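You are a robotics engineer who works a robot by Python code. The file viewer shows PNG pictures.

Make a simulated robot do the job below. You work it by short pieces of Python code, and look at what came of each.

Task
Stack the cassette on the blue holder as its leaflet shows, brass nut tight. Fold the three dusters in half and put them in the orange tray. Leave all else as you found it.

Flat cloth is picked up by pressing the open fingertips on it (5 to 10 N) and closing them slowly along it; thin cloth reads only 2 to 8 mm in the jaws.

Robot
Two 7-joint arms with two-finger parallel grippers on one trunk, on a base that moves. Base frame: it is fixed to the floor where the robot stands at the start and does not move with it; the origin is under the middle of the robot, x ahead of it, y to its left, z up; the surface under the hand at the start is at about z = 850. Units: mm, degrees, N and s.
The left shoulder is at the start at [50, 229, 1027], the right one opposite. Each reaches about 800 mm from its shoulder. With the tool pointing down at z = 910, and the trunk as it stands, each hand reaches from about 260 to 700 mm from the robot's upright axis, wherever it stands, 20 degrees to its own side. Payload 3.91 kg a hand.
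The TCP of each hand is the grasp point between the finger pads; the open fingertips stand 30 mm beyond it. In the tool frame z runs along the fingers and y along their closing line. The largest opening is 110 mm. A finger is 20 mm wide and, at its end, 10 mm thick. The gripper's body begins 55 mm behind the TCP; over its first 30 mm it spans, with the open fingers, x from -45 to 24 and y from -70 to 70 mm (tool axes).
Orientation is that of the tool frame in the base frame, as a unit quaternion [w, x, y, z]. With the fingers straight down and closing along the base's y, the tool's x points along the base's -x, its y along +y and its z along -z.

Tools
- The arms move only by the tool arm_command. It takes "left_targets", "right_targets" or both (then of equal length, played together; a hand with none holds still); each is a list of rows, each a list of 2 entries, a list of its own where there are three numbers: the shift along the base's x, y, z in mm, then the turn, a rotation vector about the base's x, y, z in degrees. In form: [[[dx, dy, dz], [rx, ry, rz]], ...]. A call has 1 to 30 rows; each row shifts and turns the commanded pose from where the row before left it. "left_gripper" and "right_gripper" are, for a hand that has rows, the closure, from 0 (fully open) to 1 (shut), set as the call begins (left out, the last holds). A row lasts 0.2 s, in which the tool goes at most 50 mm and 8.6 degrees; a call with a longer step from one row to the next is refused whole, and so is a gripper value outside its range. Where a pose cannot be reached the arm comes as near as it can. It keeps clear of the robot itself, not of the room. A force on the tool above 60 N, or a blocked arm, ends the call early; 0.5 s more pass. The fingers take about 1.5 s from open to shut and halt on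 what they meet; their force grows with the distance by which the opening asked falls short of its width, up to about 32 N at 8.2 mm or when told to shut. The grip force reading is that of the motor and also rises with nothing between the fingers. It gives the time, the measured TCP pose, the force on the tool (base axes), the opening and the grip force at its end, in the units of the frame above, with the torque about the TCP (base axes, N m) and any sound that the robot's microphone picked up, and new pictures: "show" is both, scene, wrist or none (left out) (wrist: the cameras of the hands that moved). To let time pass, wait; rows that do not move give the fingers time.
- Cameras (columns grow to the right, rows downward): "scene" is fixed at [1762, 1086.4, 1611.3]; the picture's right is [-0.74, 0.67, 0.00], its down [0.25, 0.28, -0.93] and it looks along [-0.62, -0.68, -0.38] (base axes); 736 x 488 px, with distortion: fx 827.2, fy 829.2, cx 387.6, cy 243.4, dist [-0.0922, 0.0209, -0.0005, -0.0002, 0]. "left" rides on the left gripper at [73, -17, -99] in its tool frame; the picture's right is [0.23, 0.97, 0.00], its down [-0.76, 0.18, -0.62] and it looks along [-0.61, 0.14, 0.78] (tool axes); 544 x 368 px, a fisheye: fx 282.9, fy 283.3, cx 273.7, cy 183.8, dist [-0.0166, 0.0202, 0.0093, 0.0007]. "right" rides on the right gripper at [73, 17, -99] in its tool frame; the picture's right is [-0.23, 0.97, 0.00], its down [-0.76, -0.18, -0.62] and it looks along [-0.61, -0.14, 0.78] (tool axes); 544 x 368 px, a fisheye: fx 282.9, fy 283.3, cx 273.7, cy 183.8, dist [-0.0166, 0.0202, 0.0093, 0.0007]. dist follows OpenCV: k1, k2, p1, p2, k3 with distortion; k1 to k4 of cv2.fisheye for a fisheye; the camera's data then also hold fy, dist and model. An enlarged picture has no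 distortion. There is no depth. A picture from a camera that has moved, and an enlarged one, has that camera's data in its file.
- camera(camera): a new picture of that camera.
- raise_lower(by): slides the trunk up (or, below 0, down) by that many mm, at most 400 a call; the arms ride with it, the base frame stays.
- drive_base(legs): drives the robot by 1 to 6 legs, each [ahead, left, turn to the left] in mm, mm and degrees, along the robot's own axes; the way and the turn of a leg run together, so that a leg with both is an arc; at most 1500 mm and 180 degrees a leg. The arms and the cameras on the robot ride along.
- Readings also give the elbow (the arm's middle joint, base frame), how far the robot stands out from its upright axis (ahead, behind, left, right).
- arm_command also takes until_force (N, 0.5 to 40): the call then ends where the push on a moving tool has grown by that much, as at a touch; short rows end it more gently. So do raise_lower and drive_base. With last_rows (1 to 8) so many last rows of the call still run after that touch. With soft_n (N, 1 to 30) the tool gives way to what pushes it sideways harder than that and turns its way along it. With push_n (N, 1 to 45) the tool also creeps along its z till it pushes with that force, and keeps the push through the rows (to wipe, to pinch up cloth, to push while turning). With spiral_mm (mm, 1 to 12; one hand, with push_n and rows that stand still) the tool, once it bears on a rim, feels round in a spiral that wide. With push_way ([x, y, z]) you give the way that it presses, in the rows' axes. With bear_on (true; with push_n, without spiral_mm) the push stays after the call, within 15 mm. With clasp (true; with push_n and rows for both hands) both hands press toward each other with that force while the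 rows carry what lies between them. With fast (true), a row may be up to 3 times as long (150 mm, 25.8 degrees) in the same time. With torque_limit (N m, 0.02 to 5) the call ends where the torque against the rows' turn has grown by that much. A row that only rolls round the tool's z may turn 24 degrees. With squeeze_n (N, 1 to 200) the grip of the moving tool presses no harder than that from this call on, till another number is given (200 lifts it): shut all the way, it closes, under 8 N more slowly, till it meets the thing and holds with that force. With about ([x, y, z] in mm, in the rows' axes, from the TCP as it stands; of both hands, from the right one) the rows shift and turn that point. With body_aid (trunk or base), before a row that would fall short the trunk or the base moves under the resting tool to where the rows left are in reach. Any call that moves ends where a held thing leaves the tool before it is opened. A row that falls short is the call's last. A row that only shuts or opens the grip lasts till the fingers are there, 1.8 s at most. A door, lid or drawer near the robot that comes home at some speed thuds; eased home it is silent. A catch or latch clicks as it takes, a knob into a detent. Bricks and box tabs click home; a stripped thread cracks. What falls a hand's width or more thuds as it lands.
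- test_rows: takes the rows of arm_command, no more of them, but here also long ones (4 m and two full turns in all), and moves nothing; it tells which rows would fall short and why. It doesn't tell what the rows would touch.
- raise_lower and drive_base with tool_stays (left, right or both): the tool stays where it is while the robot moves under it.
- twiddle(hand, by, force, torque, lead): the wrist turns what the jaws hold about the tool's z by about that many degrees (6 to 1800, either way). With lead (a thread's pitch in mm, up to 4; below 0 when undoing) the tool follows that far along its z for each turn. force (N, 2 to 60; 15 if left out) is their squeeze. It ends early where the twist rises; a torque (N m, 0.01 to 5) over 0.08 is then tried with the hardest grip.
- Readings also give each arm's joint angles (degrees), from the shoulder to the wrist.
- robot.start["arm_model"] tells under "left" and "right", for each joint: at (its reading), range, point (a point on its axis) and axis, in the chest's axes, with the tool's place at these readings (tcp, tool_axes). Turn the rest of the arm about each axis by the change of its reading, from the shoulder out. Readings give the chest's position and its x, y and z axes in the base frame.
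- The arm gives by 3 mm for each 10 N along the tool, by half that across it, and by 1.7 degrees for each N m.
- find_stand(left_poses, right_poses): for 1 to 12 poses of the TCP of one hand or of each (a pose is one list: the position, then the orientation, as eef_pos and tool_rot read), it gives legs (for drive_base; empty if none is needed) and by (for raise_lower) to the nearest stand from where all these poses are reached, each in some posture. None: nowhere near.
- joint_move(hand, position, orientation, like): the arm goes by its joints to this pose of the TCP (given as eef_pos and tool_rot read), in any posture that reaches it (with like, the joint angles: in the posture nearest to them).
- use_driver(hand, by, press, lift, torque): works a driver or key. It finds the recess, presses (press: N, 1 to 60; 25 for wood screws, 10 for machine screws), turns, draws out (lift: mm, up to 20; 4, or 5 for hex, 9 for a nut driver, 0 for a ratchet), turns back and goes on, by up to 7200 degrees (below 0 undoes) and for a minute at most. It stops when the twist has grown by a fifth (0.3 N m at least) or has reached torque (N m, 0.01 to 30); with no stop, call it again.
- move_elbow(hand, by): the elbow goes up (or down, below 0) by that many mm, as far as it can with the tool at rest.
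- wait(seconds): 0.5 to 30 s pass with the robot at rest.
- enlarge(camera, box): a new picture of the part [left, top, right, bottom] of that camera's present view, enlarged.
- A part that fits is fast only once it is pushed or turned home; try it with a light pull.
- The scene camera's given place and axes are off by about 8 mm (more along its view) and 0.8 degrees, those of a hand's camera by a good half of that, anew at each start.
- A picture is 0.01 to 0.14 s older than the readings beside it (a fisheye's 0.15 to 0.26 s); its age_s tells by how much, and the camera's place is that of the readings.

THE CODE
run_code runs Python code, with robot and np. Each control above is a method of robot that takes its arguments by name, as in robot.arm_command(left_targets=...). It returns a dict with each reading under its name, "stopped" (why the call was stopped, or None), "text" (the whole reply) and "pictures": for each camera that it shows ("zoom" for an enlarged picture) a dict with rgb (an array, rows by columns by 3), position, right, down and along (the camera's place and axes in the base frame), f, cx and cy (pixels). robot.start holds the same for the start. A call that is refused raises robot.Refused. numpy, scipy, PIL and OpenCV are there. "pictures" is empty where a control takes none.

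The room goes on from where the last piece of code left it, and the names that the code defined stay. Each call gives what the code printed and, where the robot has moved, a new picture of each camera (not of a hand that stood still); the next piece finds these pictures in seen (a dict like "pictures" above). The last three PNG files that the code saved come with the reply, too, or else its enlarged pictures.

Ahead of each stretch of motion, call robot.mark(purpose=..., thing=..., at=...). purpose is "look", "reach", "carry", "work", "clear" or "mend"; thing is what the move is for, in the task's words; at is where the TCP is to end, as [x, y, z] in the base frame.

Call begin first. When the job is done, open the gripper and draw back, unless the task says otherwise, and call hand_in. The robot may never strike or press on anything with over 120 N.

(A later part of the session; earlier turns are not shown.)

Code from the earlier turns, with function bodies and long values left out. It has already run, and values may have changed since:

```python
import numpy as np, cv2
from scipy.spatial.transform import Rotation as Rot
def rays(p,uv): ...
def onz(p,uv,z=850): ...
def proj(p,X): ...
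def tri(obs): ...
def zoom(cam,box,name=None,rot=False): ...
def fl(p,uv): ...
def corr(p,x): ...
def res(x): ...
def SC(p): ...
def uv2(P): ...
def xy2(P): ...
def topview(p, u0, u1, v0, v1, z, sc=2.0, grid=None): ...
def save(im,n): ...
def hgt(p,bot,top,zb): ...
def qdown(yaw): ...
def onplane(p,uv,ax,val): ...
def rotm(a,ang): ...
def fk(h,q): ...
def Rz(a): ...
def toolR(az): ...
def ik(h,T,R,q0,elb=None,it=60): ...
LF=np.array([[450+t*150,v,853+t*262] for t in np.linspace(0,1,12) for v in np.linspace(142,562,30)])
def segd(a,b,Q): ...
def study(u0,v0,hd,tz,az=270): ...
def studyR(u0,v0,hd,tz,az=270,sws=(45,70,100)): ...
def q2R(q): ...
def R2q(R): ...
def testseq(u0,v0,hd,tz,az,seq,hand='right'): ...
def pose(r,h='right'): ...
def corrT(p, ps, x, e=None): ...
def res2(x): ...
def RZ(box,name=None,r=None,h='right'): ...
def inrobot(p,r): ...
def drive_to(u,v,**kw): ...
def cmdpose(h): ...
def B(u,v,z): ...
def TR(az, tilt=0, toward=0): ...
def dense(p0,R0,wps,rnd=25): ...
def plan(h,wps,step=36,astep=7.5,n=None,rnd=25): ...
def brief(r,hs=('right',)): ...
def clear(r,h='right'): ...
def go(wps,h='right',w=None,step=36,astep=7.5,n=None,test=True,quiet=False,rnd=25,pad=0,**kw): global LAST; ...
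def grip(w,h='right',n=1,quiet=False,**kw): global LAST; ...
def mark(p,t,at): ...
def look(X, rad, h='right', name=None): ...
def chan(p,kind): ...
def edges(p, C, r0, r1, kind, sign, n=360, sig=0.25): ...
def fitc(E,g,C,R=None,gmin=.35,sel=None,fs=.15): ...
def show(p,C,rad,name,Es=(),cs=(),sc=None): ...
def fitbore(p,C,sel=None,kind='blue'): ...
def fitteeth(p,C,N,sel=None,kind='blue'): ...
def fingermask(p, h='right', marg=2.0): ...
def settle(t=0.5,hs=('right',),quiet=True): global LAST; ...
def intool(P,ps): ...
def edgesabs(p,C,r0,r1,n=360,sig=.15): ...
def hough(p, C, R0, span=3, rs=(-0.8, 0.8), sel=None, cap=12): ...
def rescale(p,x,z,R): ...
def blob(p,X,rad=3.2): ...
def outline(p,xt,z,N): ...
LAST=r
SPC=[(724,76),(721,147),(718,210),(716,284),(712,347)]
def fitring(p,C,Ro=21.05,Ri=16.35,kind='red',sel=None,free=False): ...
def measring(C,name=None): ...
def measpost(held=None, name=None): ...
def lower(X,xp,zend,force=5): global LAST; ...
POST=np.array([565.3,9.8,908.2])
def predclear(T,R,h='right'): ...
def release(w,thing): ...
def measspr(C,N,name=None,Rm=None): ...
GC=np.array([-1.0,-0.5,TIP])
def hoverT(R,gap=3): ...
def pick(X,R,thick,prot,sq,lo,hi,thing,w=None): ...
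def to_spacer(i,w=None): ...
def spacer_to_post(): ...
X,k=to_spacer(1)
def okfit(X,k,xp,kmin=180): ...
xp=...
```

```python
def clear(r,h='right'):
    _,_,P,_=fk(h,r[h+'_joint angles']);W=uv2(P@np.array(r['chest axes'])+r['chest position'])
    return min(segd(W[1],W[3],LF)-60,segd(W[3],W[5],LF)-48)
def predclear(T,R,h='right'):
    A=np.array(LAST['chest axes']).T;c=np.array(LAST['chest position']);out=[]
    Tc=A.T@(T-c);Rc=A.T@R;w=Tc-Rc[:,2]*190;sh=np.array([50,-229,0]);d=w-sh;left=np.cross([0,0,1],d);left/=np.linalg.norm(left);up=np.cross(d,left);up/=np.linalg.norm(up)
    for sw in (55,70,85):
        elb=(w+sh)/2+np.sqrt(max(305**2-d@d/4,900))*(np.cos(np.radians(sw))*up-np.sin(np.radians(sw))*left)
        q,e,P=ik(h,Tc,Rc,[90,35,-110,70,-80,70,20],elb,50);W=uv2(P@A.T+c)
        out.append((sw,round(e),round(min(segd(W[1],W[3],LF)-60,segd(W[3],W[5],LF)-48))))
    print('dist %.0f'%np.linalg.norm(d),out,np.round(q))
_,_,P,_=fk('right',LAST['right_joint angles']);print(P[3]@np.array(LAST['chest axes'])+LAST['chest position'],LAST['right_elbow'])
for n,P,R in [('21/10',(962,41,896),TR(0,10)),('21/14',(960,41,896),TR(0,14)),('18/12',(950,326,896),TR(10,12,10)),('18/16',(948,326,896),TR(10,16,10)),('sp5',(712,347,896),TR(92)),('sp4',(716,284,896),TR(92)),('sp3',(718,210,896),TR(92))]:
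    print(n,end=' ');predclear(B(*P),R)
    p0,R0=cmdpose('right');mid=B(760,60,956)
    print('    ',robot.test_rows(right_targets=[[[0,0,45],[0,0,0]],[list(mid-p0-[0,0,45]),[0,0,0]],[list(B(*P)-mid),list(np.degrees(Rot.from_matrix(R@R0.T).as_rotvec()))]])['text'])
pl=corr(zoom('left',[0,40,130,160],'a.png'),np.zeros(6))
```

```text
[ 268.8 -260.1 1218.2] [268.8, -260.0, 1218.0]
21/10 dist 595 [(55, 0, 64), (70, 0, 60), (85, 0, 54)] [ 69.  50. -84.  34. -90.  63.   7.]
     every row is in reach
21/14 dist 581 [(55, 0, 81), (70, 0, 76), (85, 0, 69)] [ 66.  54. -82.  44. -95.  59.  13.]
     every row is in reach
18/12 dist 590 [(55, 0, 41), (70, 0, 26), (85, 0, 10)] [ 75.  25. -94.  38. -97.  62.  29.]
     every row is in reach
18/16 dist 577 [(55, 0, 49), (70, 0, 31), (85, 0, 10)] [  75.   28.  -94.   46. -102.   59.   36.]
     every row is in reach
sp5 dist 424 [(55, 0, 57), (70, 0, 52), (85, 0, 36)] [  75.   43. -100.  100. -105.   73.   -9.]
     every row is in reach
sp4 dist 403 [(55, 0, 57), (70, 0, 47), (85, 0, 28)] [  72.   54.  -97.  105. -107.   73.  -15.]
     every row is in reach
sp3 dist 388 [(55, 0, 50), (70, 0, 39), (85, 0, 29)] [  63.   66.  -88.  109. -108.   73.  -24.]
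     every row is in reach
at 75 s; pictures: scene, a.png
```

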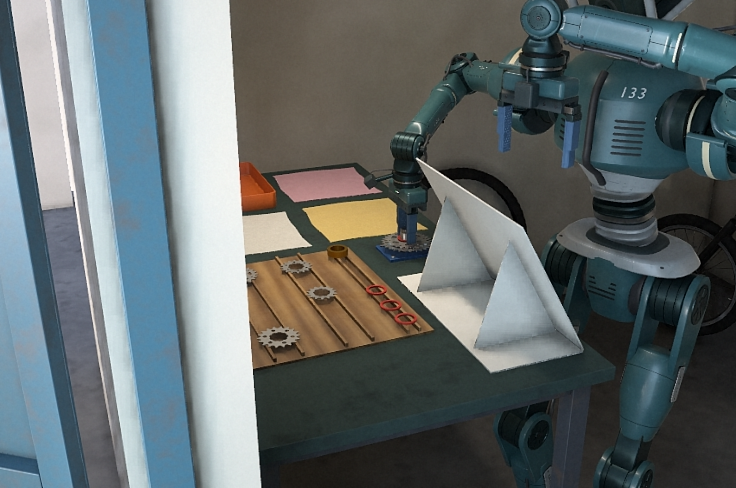

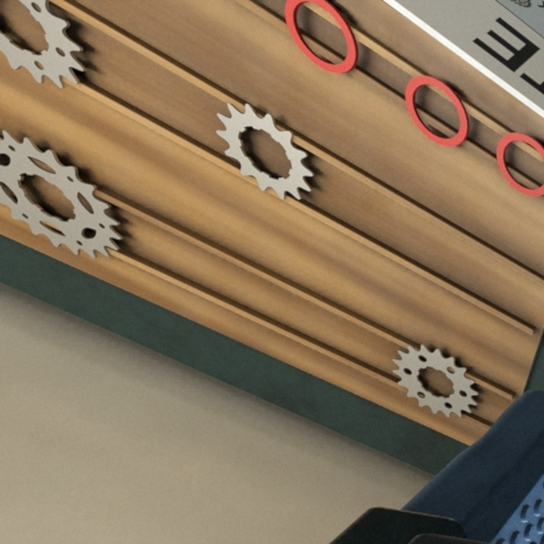

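```python
q=uv2(onz(pl,[(47,197),(436,382),(264,152)],867));print(q)
c21=q[0]+(np.array([826,179,867])-q[2]);print(c21)
release(54,'red spacer')
p0=cmdpose('right')[0];R=TR(2,10,2);T=B(c21[0],c21[1],882)-R@GC
mark('reach','21-tooth sprocket',T)
top=p0.copy();top[2]=956
r=go([(top,None),(B(920,36,948),R),(T,None)],w=106,pad=2,rnd=30,step=40)
Xb,Xt,ph=measspr([c21[0],c21[1],867],21,'a.png')
zoom('scene',[372,210,442,260],'b.png')
```

```text
[[960.5  40.8 867. ]
 [947.7 328.8 867. ]
 [819.6 181.6 867. ]]
[966.8  38.2 867. ]
right uvz [961.8  38.5 914.1] az 2.1 zaxis [ 17.4   1.4 -98.5] F [0.3, 0.0, 0.3] Tq [0.01, 0.04, -0.01] w 106.4 0.1 
  q [81.6, 50.8, -114.1, 37.1, -68.2, 57.6, 4.1] elbow [ 648.5   25.3 1207.9] chest z 1247.1 leaflet clear 75
  t 79.1 stopped None ["right joints allow a turn about the tool's z of: [170.0, -170.0]"]
bore [969.43, 32.53, 866.79] 560 teeth [969.4, 32.6, 866.37] 1189 phase -1.2 Rmean by bore 41.71 (Rp 42.61)
at 79 s; pictures: scene, right, a.png, b.png
```

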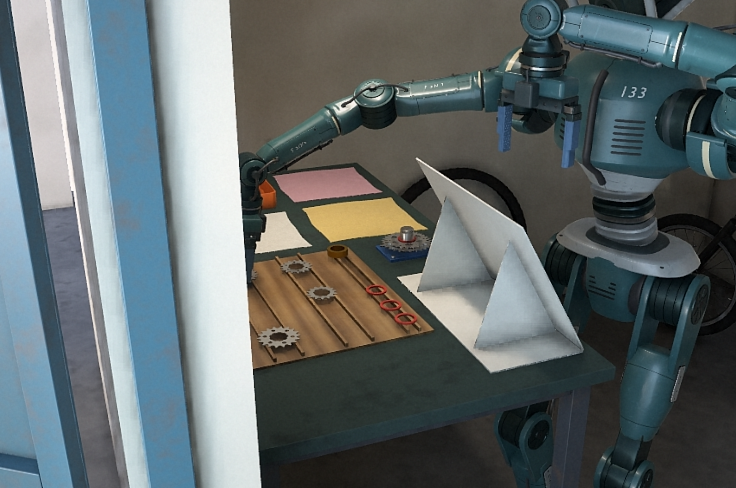

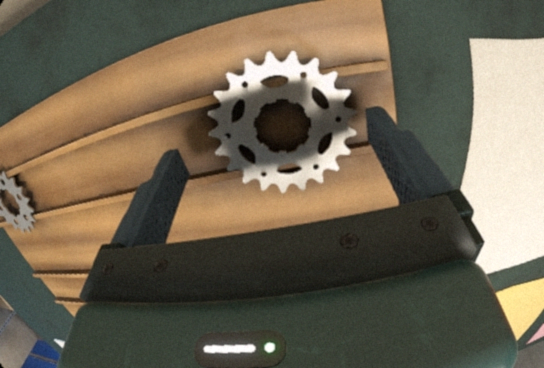

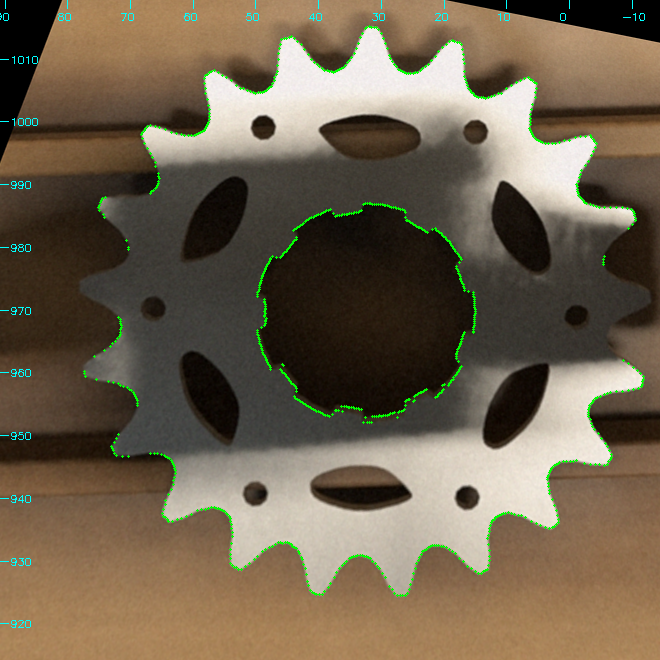

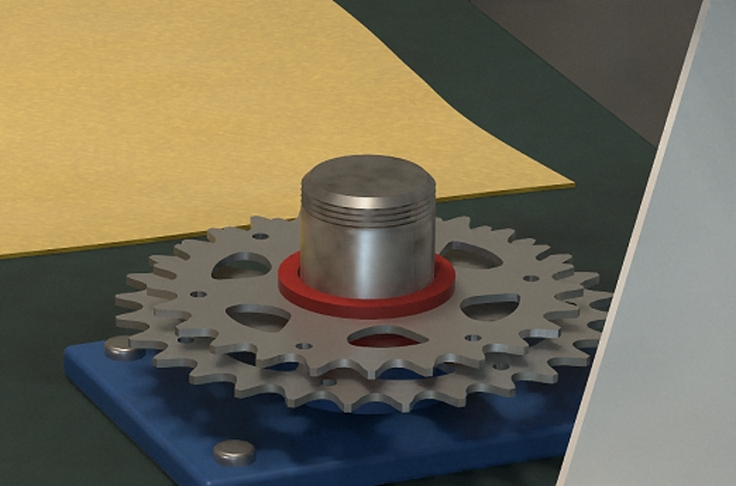

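```python
X=(Xb+Xt)/2
if pick(X,TR(3.1,11,3.1),2.2,1.9,32,84,93,'21-tooth sprocket'):
    R=TR(25,11,25);T=hoverT(R,4);p0=cmdpose('right')[0]
    mark('carry','21-tooth sprocket',B(POST[0],POST[1],914))
    r=go([(p0+[0,0,12],None),(p0+B(-25,0,55),None),(T+[0,0,9],R),(T,None)],step=36,pad=2,rnd=25)
    Xb,Xt,ph=measspr([POST[0],POST[1],POST[2]+8.2],21,'a.png')
    xp=measpost((Xb,16.2,55),'b.png')
    zoom('scene',[372,205,442,255],'c.png')
```

```text
grip 89.8 32.1 [964.   32.3 894.4] aim [964.2  31.8 894.9] [-0.1, 0.0, 0.2]
right uvz [560.5   9.1 943.6] az 25.1 zaxis [ 17.5   8.3 -98.1] F [0.0, -0.1, -0.3] Tq [0.02, -0.01, -0.01] w 89.8 31.9 
  q [89.3, 132.3, -119.5, 138.2, -114.6, 59.0, 8.3] elbow [ 281.6 -142.3 1239. ] chest z 1246.6 leaflet clear 117
  t 84.9 stopped None ["right joints allow a turn about the tool's z of: [170.0, -250.0]"]
bore [564.74, 11.46, 915.62] 468 teeth [564.65, 11.5, 915.59] 454 phase 3.4 Rmean by bore 41.80 (Rp 42.61)
post [565.38, 10.44, 13.83] 3.22
at 85 s; pictures: scene, right, a.png, b.png, c.png
```

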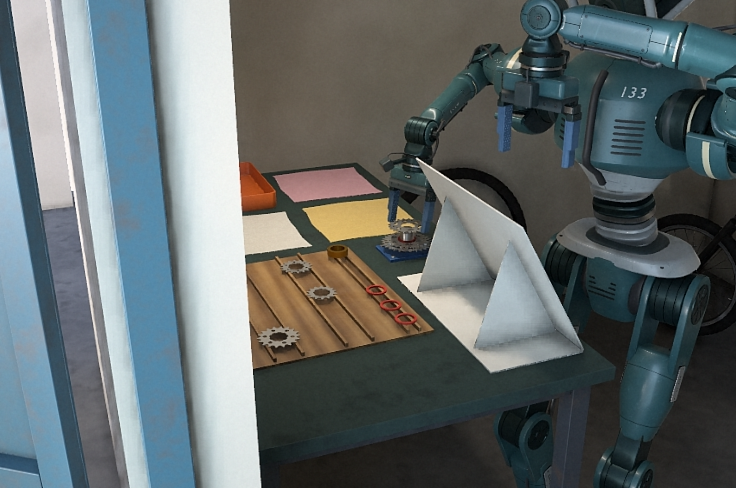

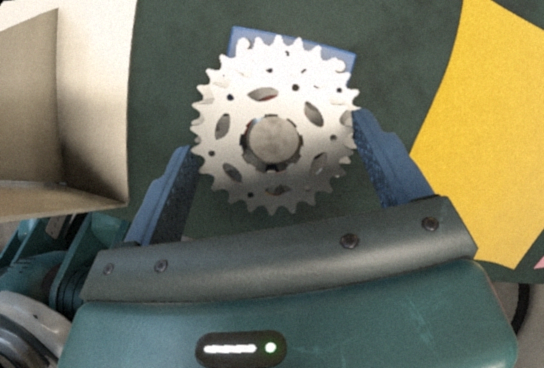

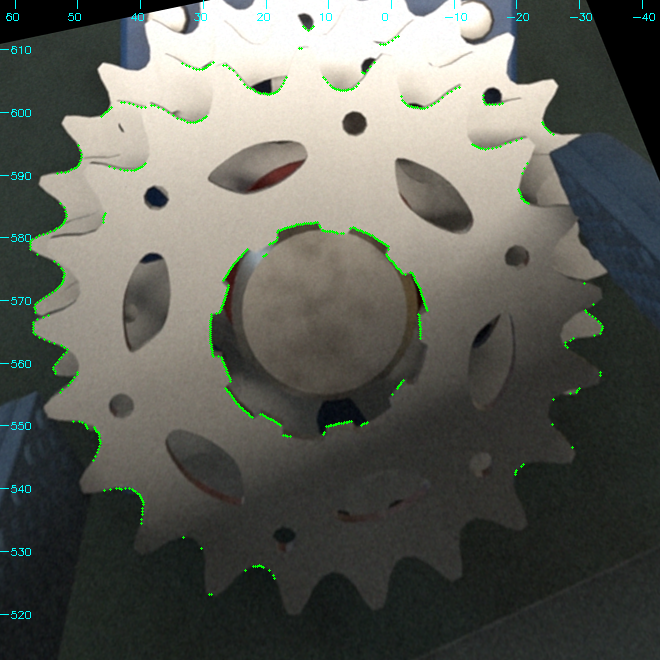

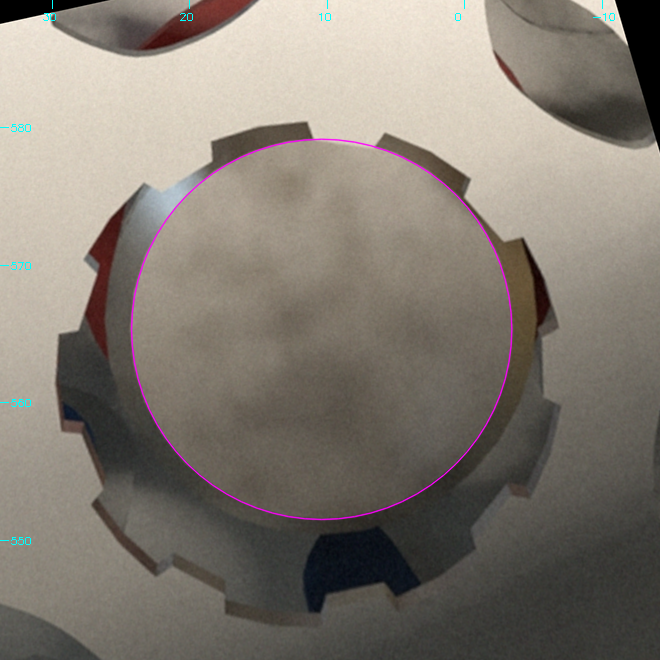

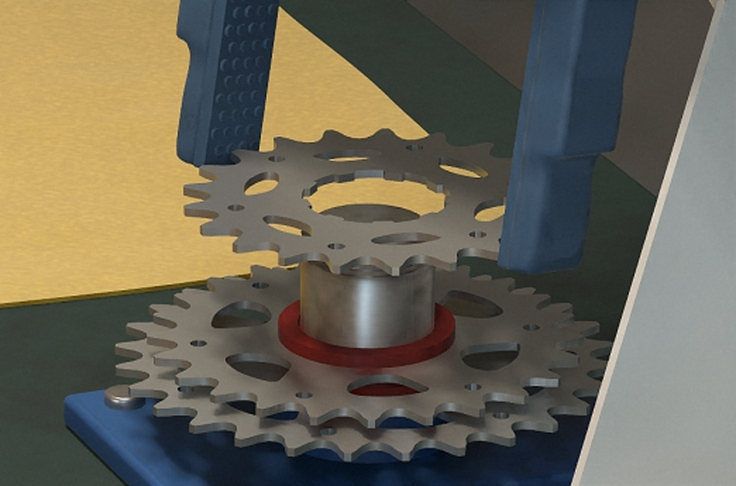

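```python
r=lower([564.35,11.5],xp,914.2)
zoom('scene',[372,210,442,260],'b.png')
```

```text
right uvz [562.6   7.8 914.6] az 24.9 zaxis [ 17.6   8.4 -98.1] F [-0.3, 0.0, 1.4] Tq [-0.02, 0.0, -0.01] w 89.8 32.1 
  q [91.8, 129.8, -127.1, 134.7, -119.7, 55.3, 10.0] elbow [ 294.4 -145.1 1229. ] chest z 1247.2 leaflet clear 112
  t 87.7 stopped None ["right joints allow a turn about the tool's z of: [170.0, -250.0]"]
at 88 s; pictures: scene, right, b.png
```

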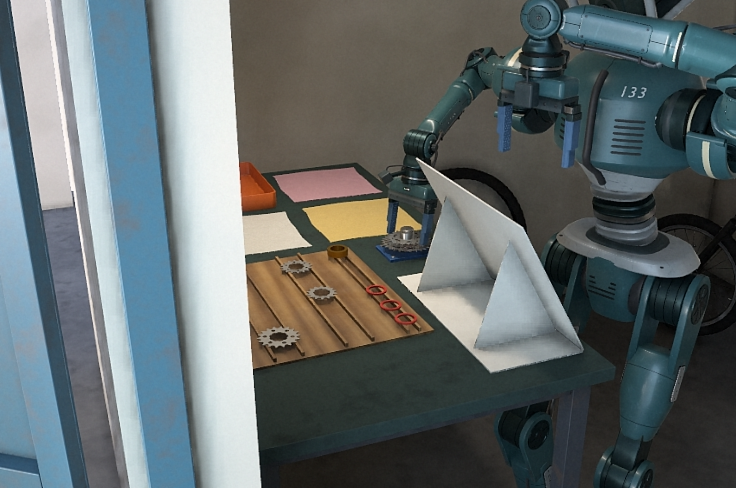

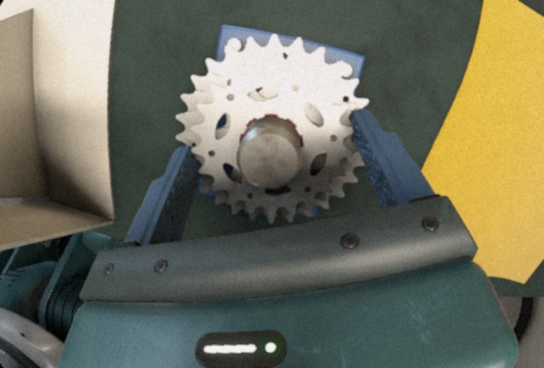

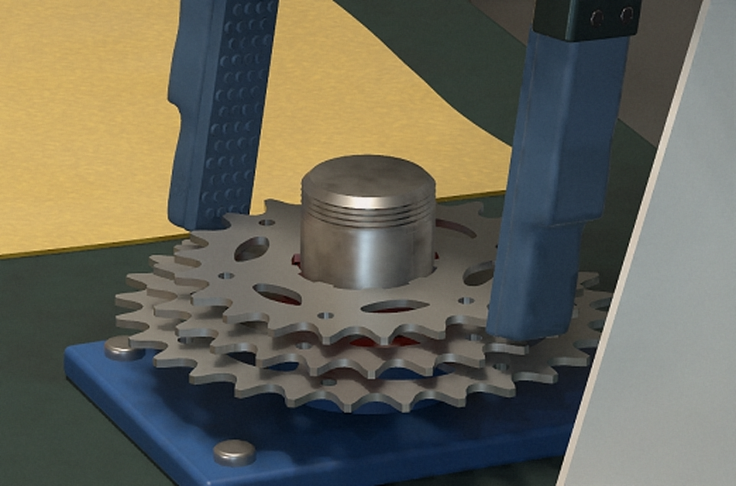

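```python
def to_spacer(i,w=None):
    u,v=SPC[i];p0=cmdpose('right')[0];T=B(u+1,v-2,912);mark('reach','red spacer',T)
    top=p0.copy();top[2]=950
    r=go([(top,None),(B(720,45,954),TR(50)),(B(u+6,v-14,940),TR(88)),(T,TR(92))],w=w,pad=2,rnd=25,step=34,astep=8.2)
    if r is None: return None,0
    return measring([u,v-3,867.5],'a.png')
release(100,'21-tooth sprocket')
X,k=to_spacer(2)
if k>250 and pick(X,TR(92),3.3,1.2,20,37,43,'red spacer',w=54):
    print('clear',clear(LAST))
    Xs,k,xp=spacer_to_post()
    if okfit(Xs,k,xp):
        r=lower(Xs+[.4,0,0],xp,908.3+11-0.7)
        zoom('scene',[372,210,442,260],'a.png')
```

```text
right uvz [719.3 209.8 911.1] az 92.3 zaxis [  -0.3   -0.1 -100. ] F [0.0, -0.2, 0.3] Tq [0.03, 0.01, 0.0] w 99.8 0.1 
  q [88.6, 64.6, -116.4, 109.7, -100.5, 64.4, -21.8] elbow [ 611.7  -37.  1233.9] chest z 1246.9 leaflet clear 42
  t 91.4 stopped None ["right joints allow a turn about the tool's z of: [190.0, -150.0]"]
ring [718.88, 206.51, 867.73] 370
grip 41.1 17.6 [720.  208.9 895. ] aim [719.3 207.5 896. ] [0.0, -0.2, 0.3]
clear 39.64880348715511
right uvz [566.2  10.2 943.7] az 0.3 zaxis [   0.1    0.4 -100. ] F [-0.4, -0.1, 0.2] Tq [0.02, -0.05, 0.0] w 41.1 18.3 
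  q [90.8, 122.8, -117.5, 135.2, -109.8, 71.4, 38.2] elbow [ 332.9 -152.2 1234. ] chest z 1245.3 leaflet clear 90
  t 97.1 stopped None ["right joints allow a turn about the tool's z of: [150.0, -210.0]"]
ring [562.32, 10.76, 915.75] 293
post [565.34, 10.48, 13.91] 2.44
right uvz [569.1  10.3 918.4] az 0.3 zaxis [   0.1    0.4 -100. ] F [-0.3, -0.1, 0.3] Tq [0.02, -0.04, 0.0] w 41.1 18.1 
  q [92.0, 119.9, -124.0, 132.2, -113.5, 67.1, 39.9] elbow [ 347.3 -153.5 1230.9] chest z 1247.1 leaflet clear 87
  t 99.8 stopped None ["right joints allow a turn about the tool's z of: [150.0, -220.0]"]
at 100 s; pictures: scene, right, b.png, c.png, a.png
```

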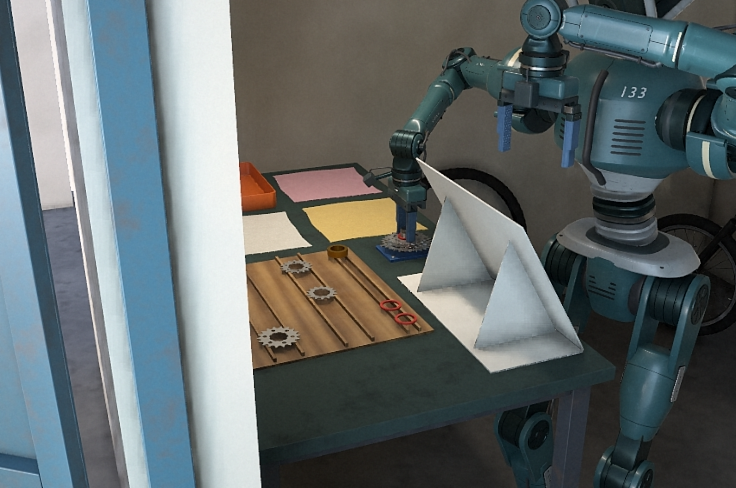

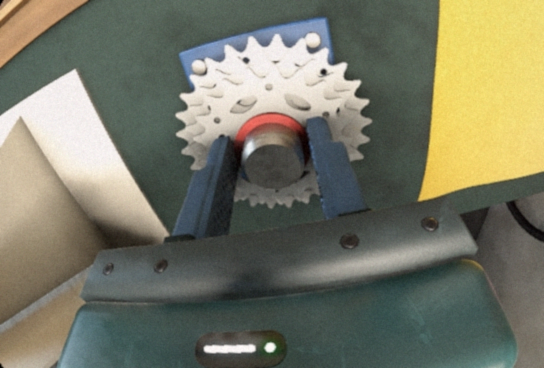

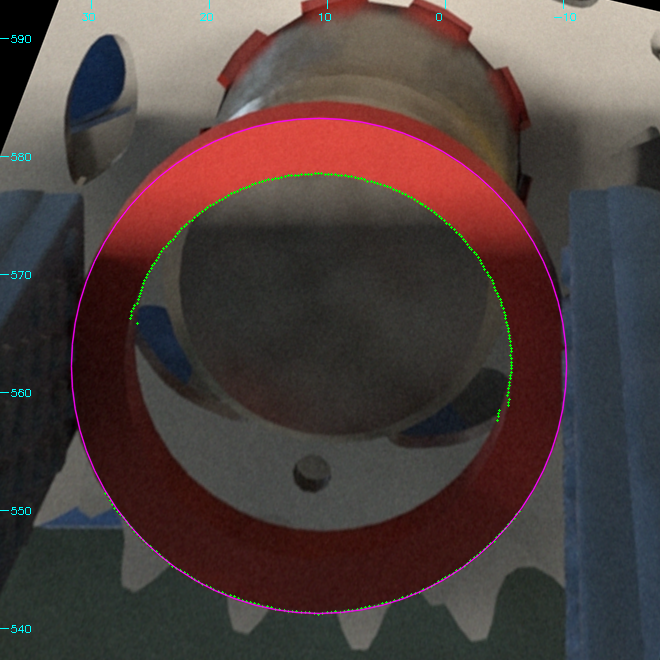

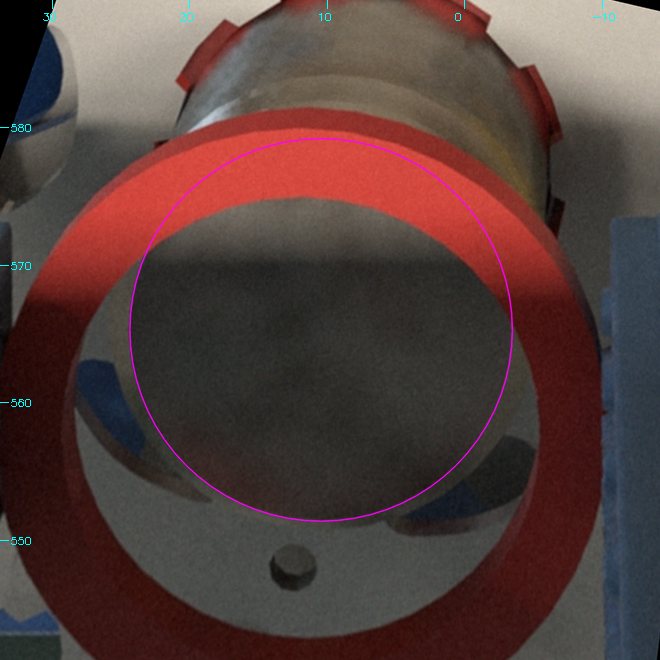

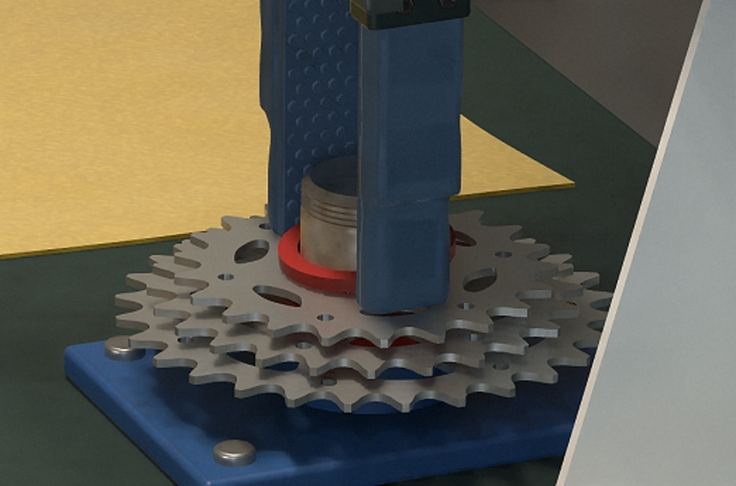

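```python
release(54,'red spacer')
p0=cmdpose('right')[0];R=TR(7,14,7);T=B(955,324,884)-R@GC
mark('reach','18-tooth sprocket',T)
top=p0.copy();top[2]=952
r=go([(top,None),(B(760,70,958),TR(4,5,4)),(B(935,305,950),R),(T,None)],w=94,pad=2,rnd=35,step=40)
Xb,Xt,ph=measspr([955,324,867],18,'a.png')
zoom('scene',[372,210,442,260],'b.png')
```

```text
right uvz [947.9 324.6 915.6] az 7.2 zaxis [ 23.8   2.9 -97.1] F [-0.2, 0.0, 0.3] Tq [0.02, -0.03, 0.0] w 94.0 0.0 
  q [82.7, 27.2, -109.6, 46.2, -87.6, 57.7, 37.7] elbow [ 676.7  149.5 1203. ] chest z 1246.2 leaflet clear 38
  t 104.1 stopped None ["right joints allow a turn about the tool's z of: [130.0, -210.0]"]
bore [956.74, 324.09, 866.58] 669 teeth [956.69, 324.15, 866.09] 1270 phase 7.7 Rmean by bore 35.67 (Rp 36.57)
at 104 s; pictures: scene, right, a.png, b.png
```

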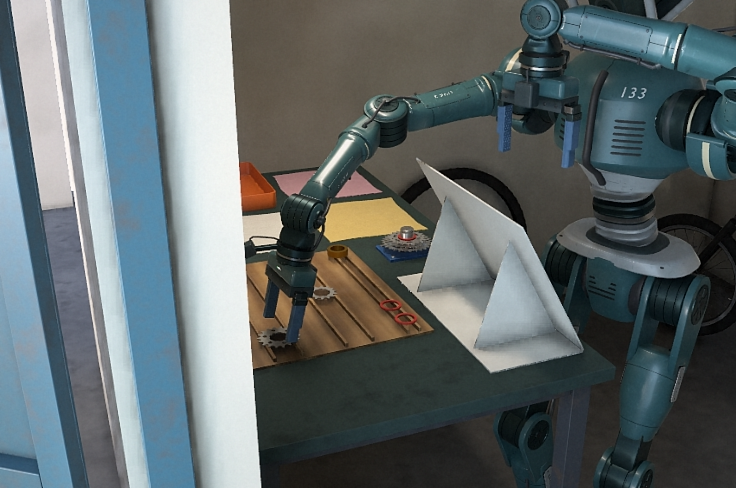

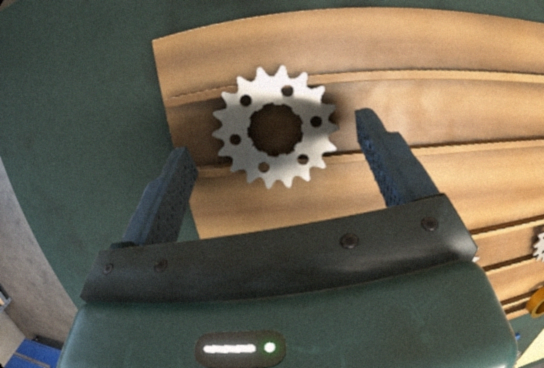

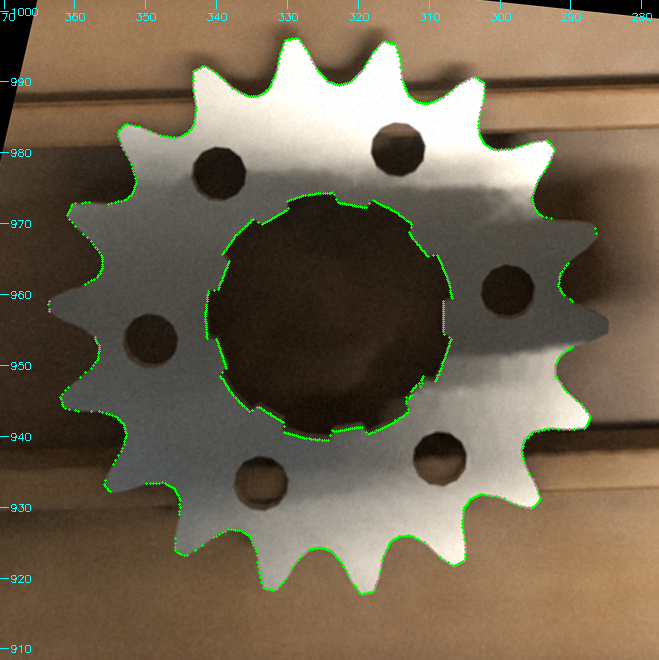

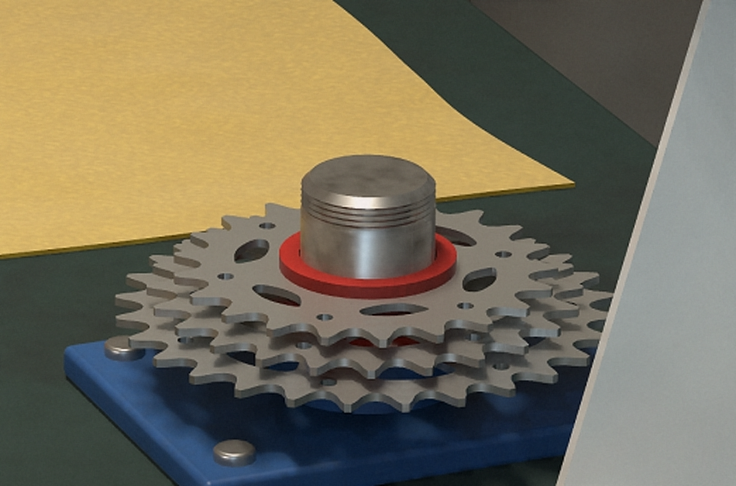

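```python
X=(Xb+Xt)/2
if pick(X,TR(7.7,14,7.7),2.2,1.8,32,72,82,'18-tooth sprocket'):
    print('clear',clear(LAST))
    R=TR(35,14,35);T=hoverT(R,4.5);p0=cmdpose('right')[0]
    mark('carry','18-tooth sprocket',B(POST[0],POST[1],919))
    r=go([(p0+[0,0,12],None),(p0+B(-15,-15,58),None),(B(750,60,957),TR(22,14,22)),(T+[0,0,8],R),(T,None)],step=36,pad=2,rnd=30)
    Xb,Xt,ph=measspr([POST[0],POST[1],POST[2]+8.5],18,'a.png')
    xp=measpost((Xb,16.2,55),'b.png')
    zoom('scene',[372,205,442,255],'c.png')
```

```text
grip 78.0 31.3 [950.1 324.  894. ] aim [949.9 322.7 894.4] [-0.1, -0.2, 0.2]
clear 26.153128551390623
right uvz [559.1   6.6 944.8] az 35.1 zaxis [ 19.9  13.7 -97. ] F [-0.3, -0.1, -0.3] Tq [0.02, -0.04, -0.01] w 78.0 32.2 
  q [87.6, 134.5, -118.4, 137.2, -110.4, 54.9, -6.4] elbow [ 270.9 -138.7 1244.9] chest z 1245.8 leaflet clear 130
  t 110.6 stopped None ["right joints allow a turn about the tool's z of: [180.0, -240.0]"]
bore [564.18, 10.34, 917.8] 514 teeth [564.02, 10.32, 917.41] 593 phase -4.9 Rmean by bore 35.68 (Rp 36.57)
post [566.3, 9.64, 13.83] 3.2
at 111 s; pictures: scene, right, a.png, b.png, c.png
```

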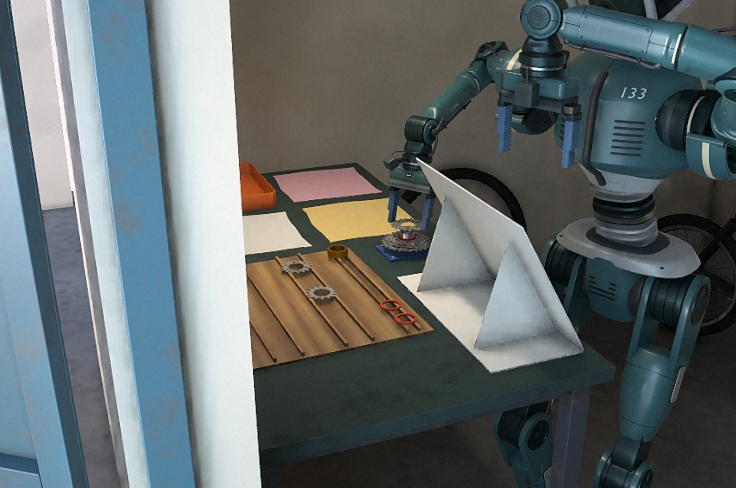

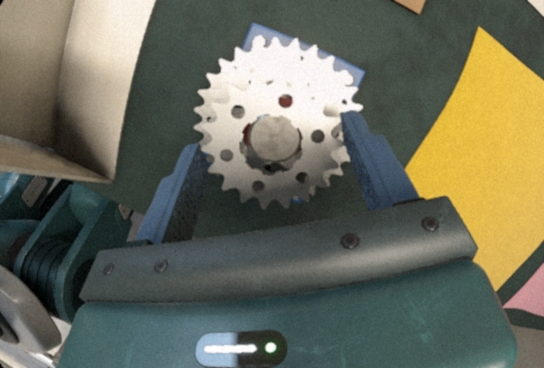

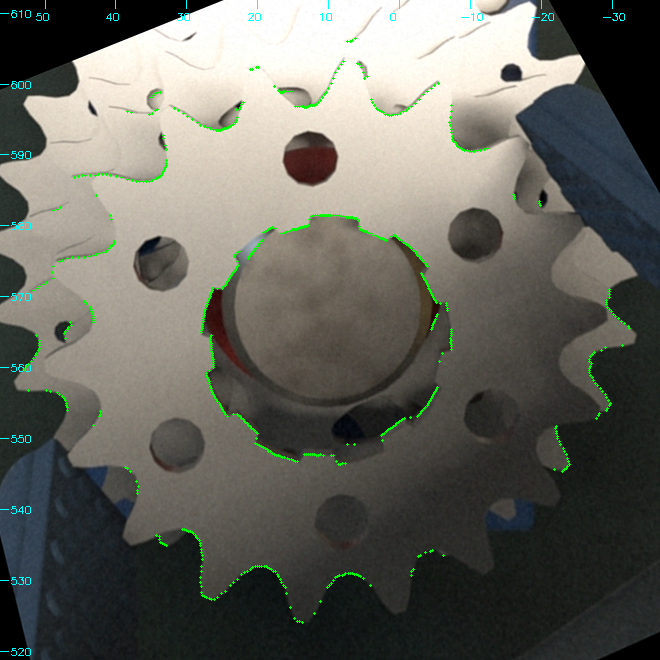

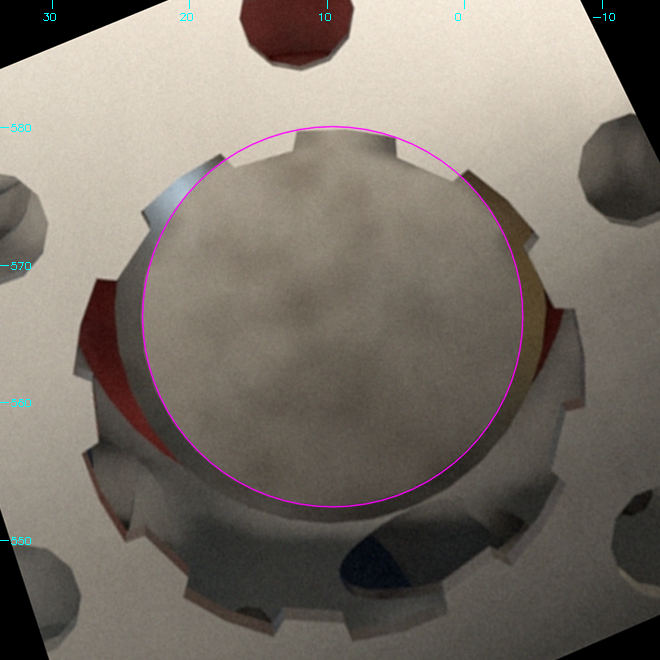

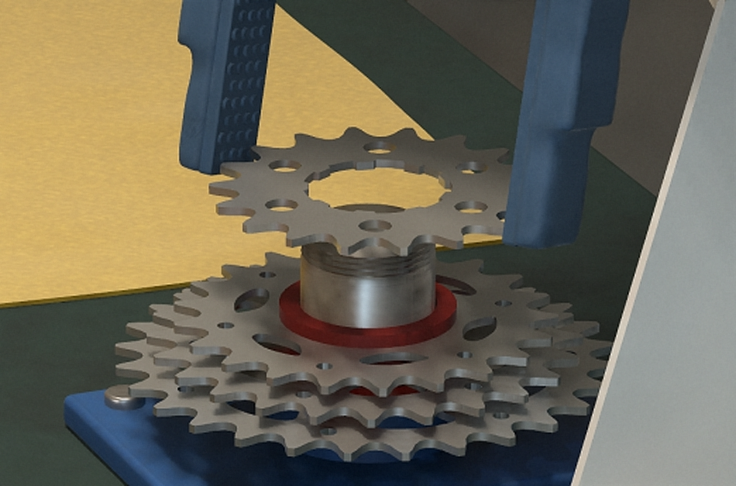

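```python
r=lower([563.85,10.35],xp,919.4)
zoom('scene',[372,210,442,260],'b.png')
```

```text
right uvz [562.    6.4 919.6] az 35.1 zaxis [ 19.9  13.7 -97. ] F [-0.8, 0.2, 1.0] Tq [0.01, -0.05, 0.0] w 78.0 32.2 
  q [90.2, 131.9, -125.2, 134.1, -115.0, 51.7, -4.8] elbow [ 282.9 -142.9 1235.1] chest z 1247.4 leaflet clear 125
  t 113.3 stopped None ["right joints allow a turn about the tool's z of: [190.0, -240.0]"]
at 113 s; pictures: scene, right, b.png
```

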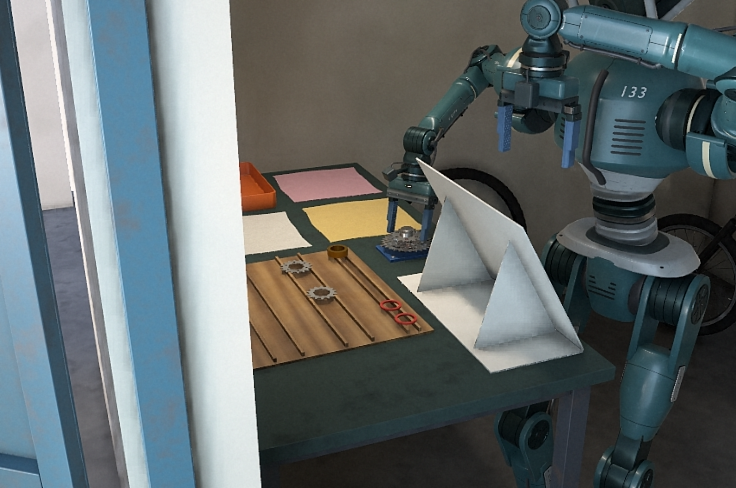

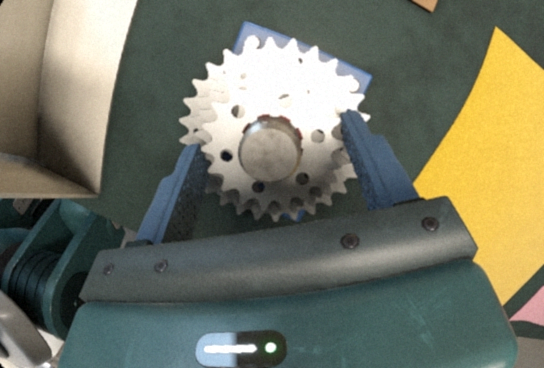

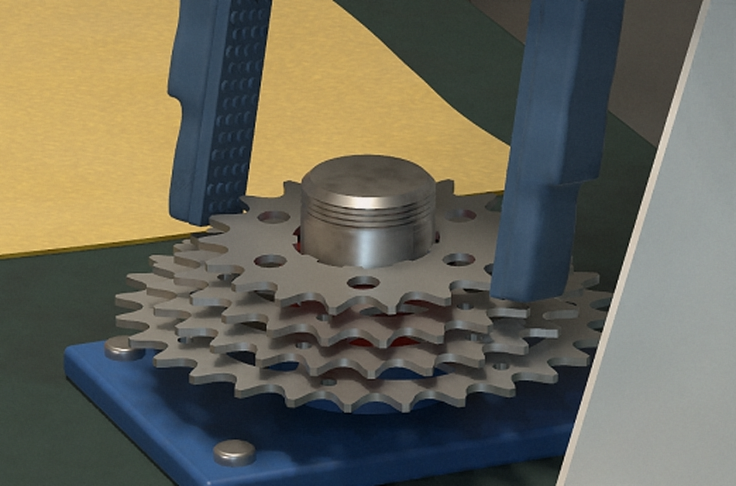

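```python
def to_spacer(i,w=None):
    u,v=SPC[i];p0=cmdpose('right')[0];T=B(u+1,v-2,912);mark('reach','red spacer',T)
    top=p0.copy();top[2]=950
    r=go([(top,None),(B(735,50,956),TR(55)),(B(u+14,v-16,945),TR(88)),(T,TR(92))],w=w,pad=2,rnd=30,step=34,astep=8.2)
    if r is None: return None,0
    return measring([u,v-3,867.5],'a.png')
def spacer_to_post():
    T=hoverT(TR(0))+B(1,0,0);p0=cmdpose('right')[0];u,v,_=uv2(p0)
    mark('carry','red spacer',B(POST[0],POST[1],924))
    r=go([(B(u+1,v,905),None),(B(u+12,v-12,945),None),(B(730,50,957),TR(50)),(T+[0,0,9],TR(0)),(T,None)],step=34,astep=8.2,pad=2,rnd=25)
    Xs,k=measring([POST[0],POST[1],POST[2]+7.5],'b.png');xp=measpost((Xs,16.3,21),'c.png');return Xs,k,xp
release(88,'18-tooth sprocket')
X,k=to_spacer(3)
if k>250 and clear(LAST)>20 and pick(X,TR(92),3.3,1.0,20,37,43,'red spacer',w=54):
    print('clear',clear(LAST))
    Xs,k,xp=spacer_to_post()
    if okfit(Xs,k,xp):
        r=lower(Xs+[.4,0,0],xp,908.3+16.5-0.9)
        zoom('scene',[372,210,442,260],'a.png')
```

```text
right uvz [716.6 283.1 911.3] az 92.0 zaxis [  -0.1    0.3 -100. ] F [-0.3, 0.0, 0.2] Tq [0.0, -0.04, 0.0] w 88.0 0.2 
  q [85.9, 52.5, -112.5, 106.2, -100.2, 66.0, -12.8] elbow [ 646.7   18.3 1226. ] chest z 1247.6 leaflet clear 47
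  t 117.4 stopped None ["right joints allow a turn about the tool's z of: [180.0, -160.0]"]
ring [717.52, 279.87, 867.47] 368
grip 41.1 18.7 [718.  282.3 895.5] aim [718.  280.9 896. ] [-0.4, 0.0, 0.1]
clear 42.31724867343449
right uvz [566.6  10.7 943.7] az 0.1 zaxis [   0.4    0.3 -100. ] F [-0.6, 0.0, 0.3] Tq [0.0, -0.09, 0.0] w 41.1 19.1 
  q [89.1, 121.9, -116.9, 135.1, -110.0, 70.3, 39.2] elbow [ 337.7 -152.7 1240. ] chest z 1246.6 leaflet clear 89
  t 123.5 stopped None ["right joints allow a turn about the tool's z of: [150.0, -210.0]"]
ring [563.92, 10.78, 915.93] 281
post [565.06, 10.24, 13.83] 2.6
right uvz [568.2  10.1 923.4] az 0.2 zaxis [   0.2    0.2 -100. ] F [-0.3, 0.0, 0.3] Tq [0.01, -0.04, 0.0] w 41.1 18.4 
  q [90.2, 119.9, -122.0, 132.8, -113.0, 67.1, 40.3] elbow [ 347.7 -154.5 1236.1] chest z 1247.3 leaflet clear 87
  t 126.2 stopped None ["right joints allow a turn about the tool's z of: [150.0, -220.0]"]
at 126 s; pictures: scene, right, b.png, c.png, a.png
```

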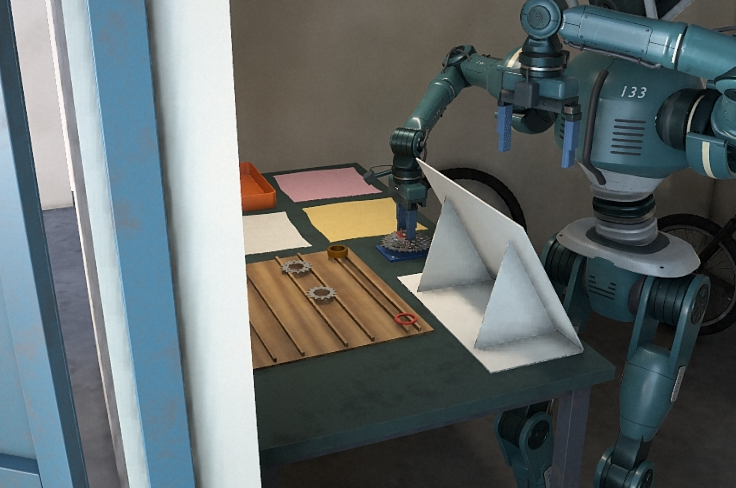

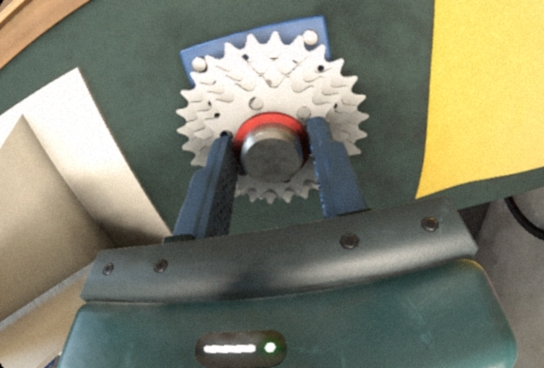

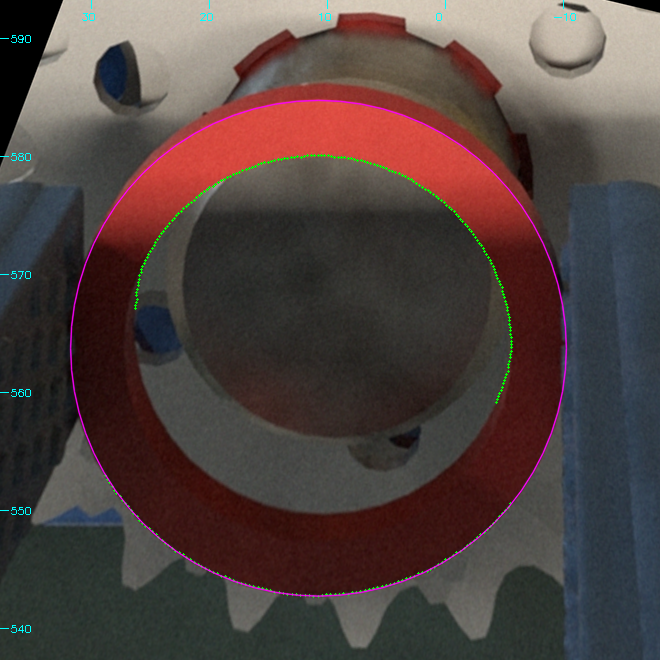

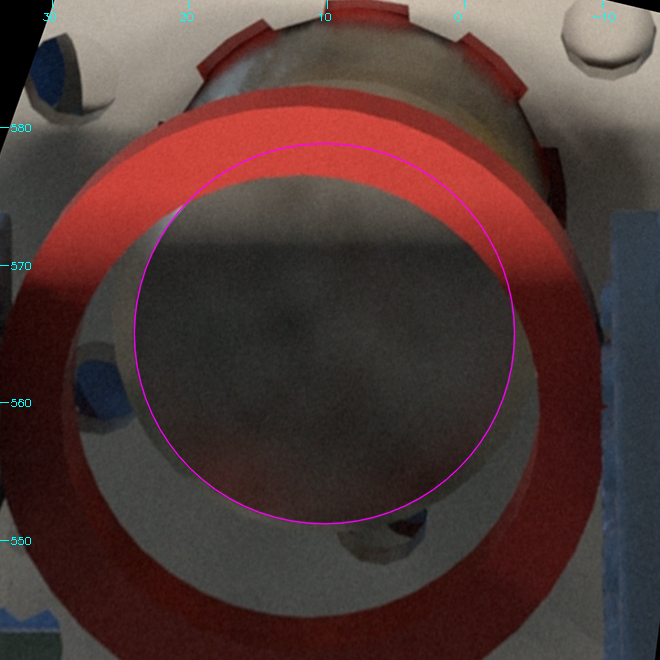

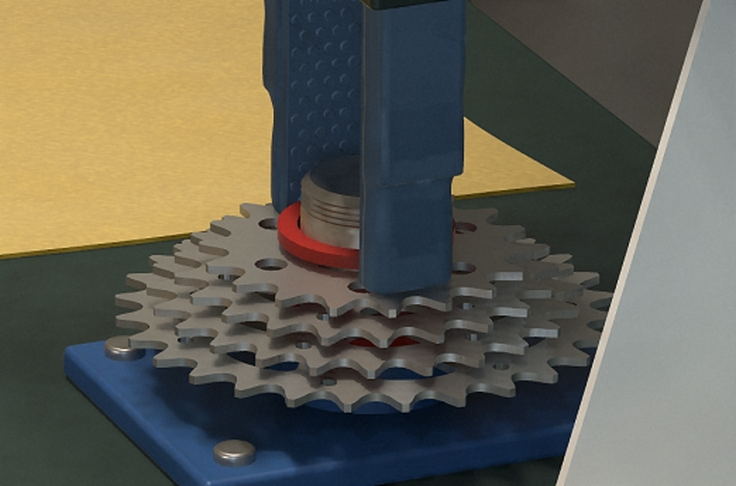

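```python
def valley_az(ph,N,az0):
    # tool azimuth whose closing line runs through a tooth gap
    s_=360/N;a=ph+s_/2-90;return a+np.round((az0-a)/s_)*s_
def fetch_sprocket(N,c,via,w,name,az0=2):
    p0=cmdpose('right')[0];R=TR(az0);T=B(c[0],c[1],880)-R@GC
    mark('reach',name,T);top=p0.copy();top[2]=950
    r=go([(top,None)]+[(B(*v),None) for v in via]+[(T,R)],w=w,pad=2,rnd=30,step=38)
    Xb,Xt,ph=measspr([c[0],c[1],867],N,'a.png');return (Xb+Xt)/2,ph,np.linalg.norm(Xb-Xt)
def sprocket_to_post(N,via,name):
    T=hoverT(TR(0));p0=cmdpose('right')[0]
    mark('carry',name,B(POST[0],POST[1],925))
    r=go([(p0+[0,0,12],None),(p0+B(-12,-4,55),None)]+[(B(*v),None) for v in via]+[(T+[0,0,9],TR(0)),(T,None)],step=34,pad=2,rnd=25)
    Xb,Xt,ph=measspr([POST[0],POST[1],POST[2]+7.6],N,'a.png');xp=measpost((Xb,16.2,55),'b.png');zoom('scene',[372,205,442,255],'c.png');return Xb,Xt,xp
release(54,'red spacer')
X,ph,dd=fetch_sprocket(16,(837,34),[(820,33,948)],84,'16-tooth sprocket');az=valley_az(ph,16,2);print(az)
zs_=zoom('scene',[372,210,442,260])
if dd<1 and pick(X,TR(az),2.2,2.0,32,62,73,'16-tooth sprocket'):
    Xb,Xt,xp=sprocket_to_post(16,[],'16-tooth sprocket')
```

```text
right uvz [838.   34.7 912.5] az 2.2 zaxis [   0.7    0.4 -100. ] F [-0.5, -0.3, 0.1] Tq [0.04, -0.06, 0.0] w 84.2 0.1 
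  q [89.9, 71.5, -117.8, 76.3, -82.9, 62.5, 23.7] elbow [ 586.8  -65.2 1236.9] chest z 1246.2 leaflet clear 139
  t 129.6 stopped None ["right joints allow a turn about the tool's z of: [150.0, -190.0]"]
bore [837.25, 33.05, 866.7] 627 teeth [837.34, 33.04, 866.71] 1240 phase -9.9 Rmean by bore 31.76 (Rp 32.55)
1.363860227619682
grip 69.2 32.1 [838.4  33.6 894.8] aim [838.3  32.6 895.3] [-0.3, -0.2, 0.0]
right uvz [566.5  10.6 943.5] az 0.2 zaxis [   0.2    0.  -100. ] F [-0.3, 0.0, -0.2] Tq [0.01, -0.05, 0.01] w 69.2 32.0 
  q [91.2, 122.4, -118.0, 135.2, -110.4, 71.7, 38.8] elbow [ 334.5 -153.  1234. ] chest z 1246.3 leaflet clear 88
  t 135.0 stopped None ["right joints allow a turn about the tool's z of: [150.0, -210.0]"]
bore [565.41, 11.08, 915.36] 260 teeth [565.37, 11.21, 915.29] 814 phase 10.8 Rmean by bore 31.74 (Rp 32.55)
post [565.06, 10.48, 13.91] 2.42
at 135 s; pictures: scene, right, a.png, b.png, c.png
```

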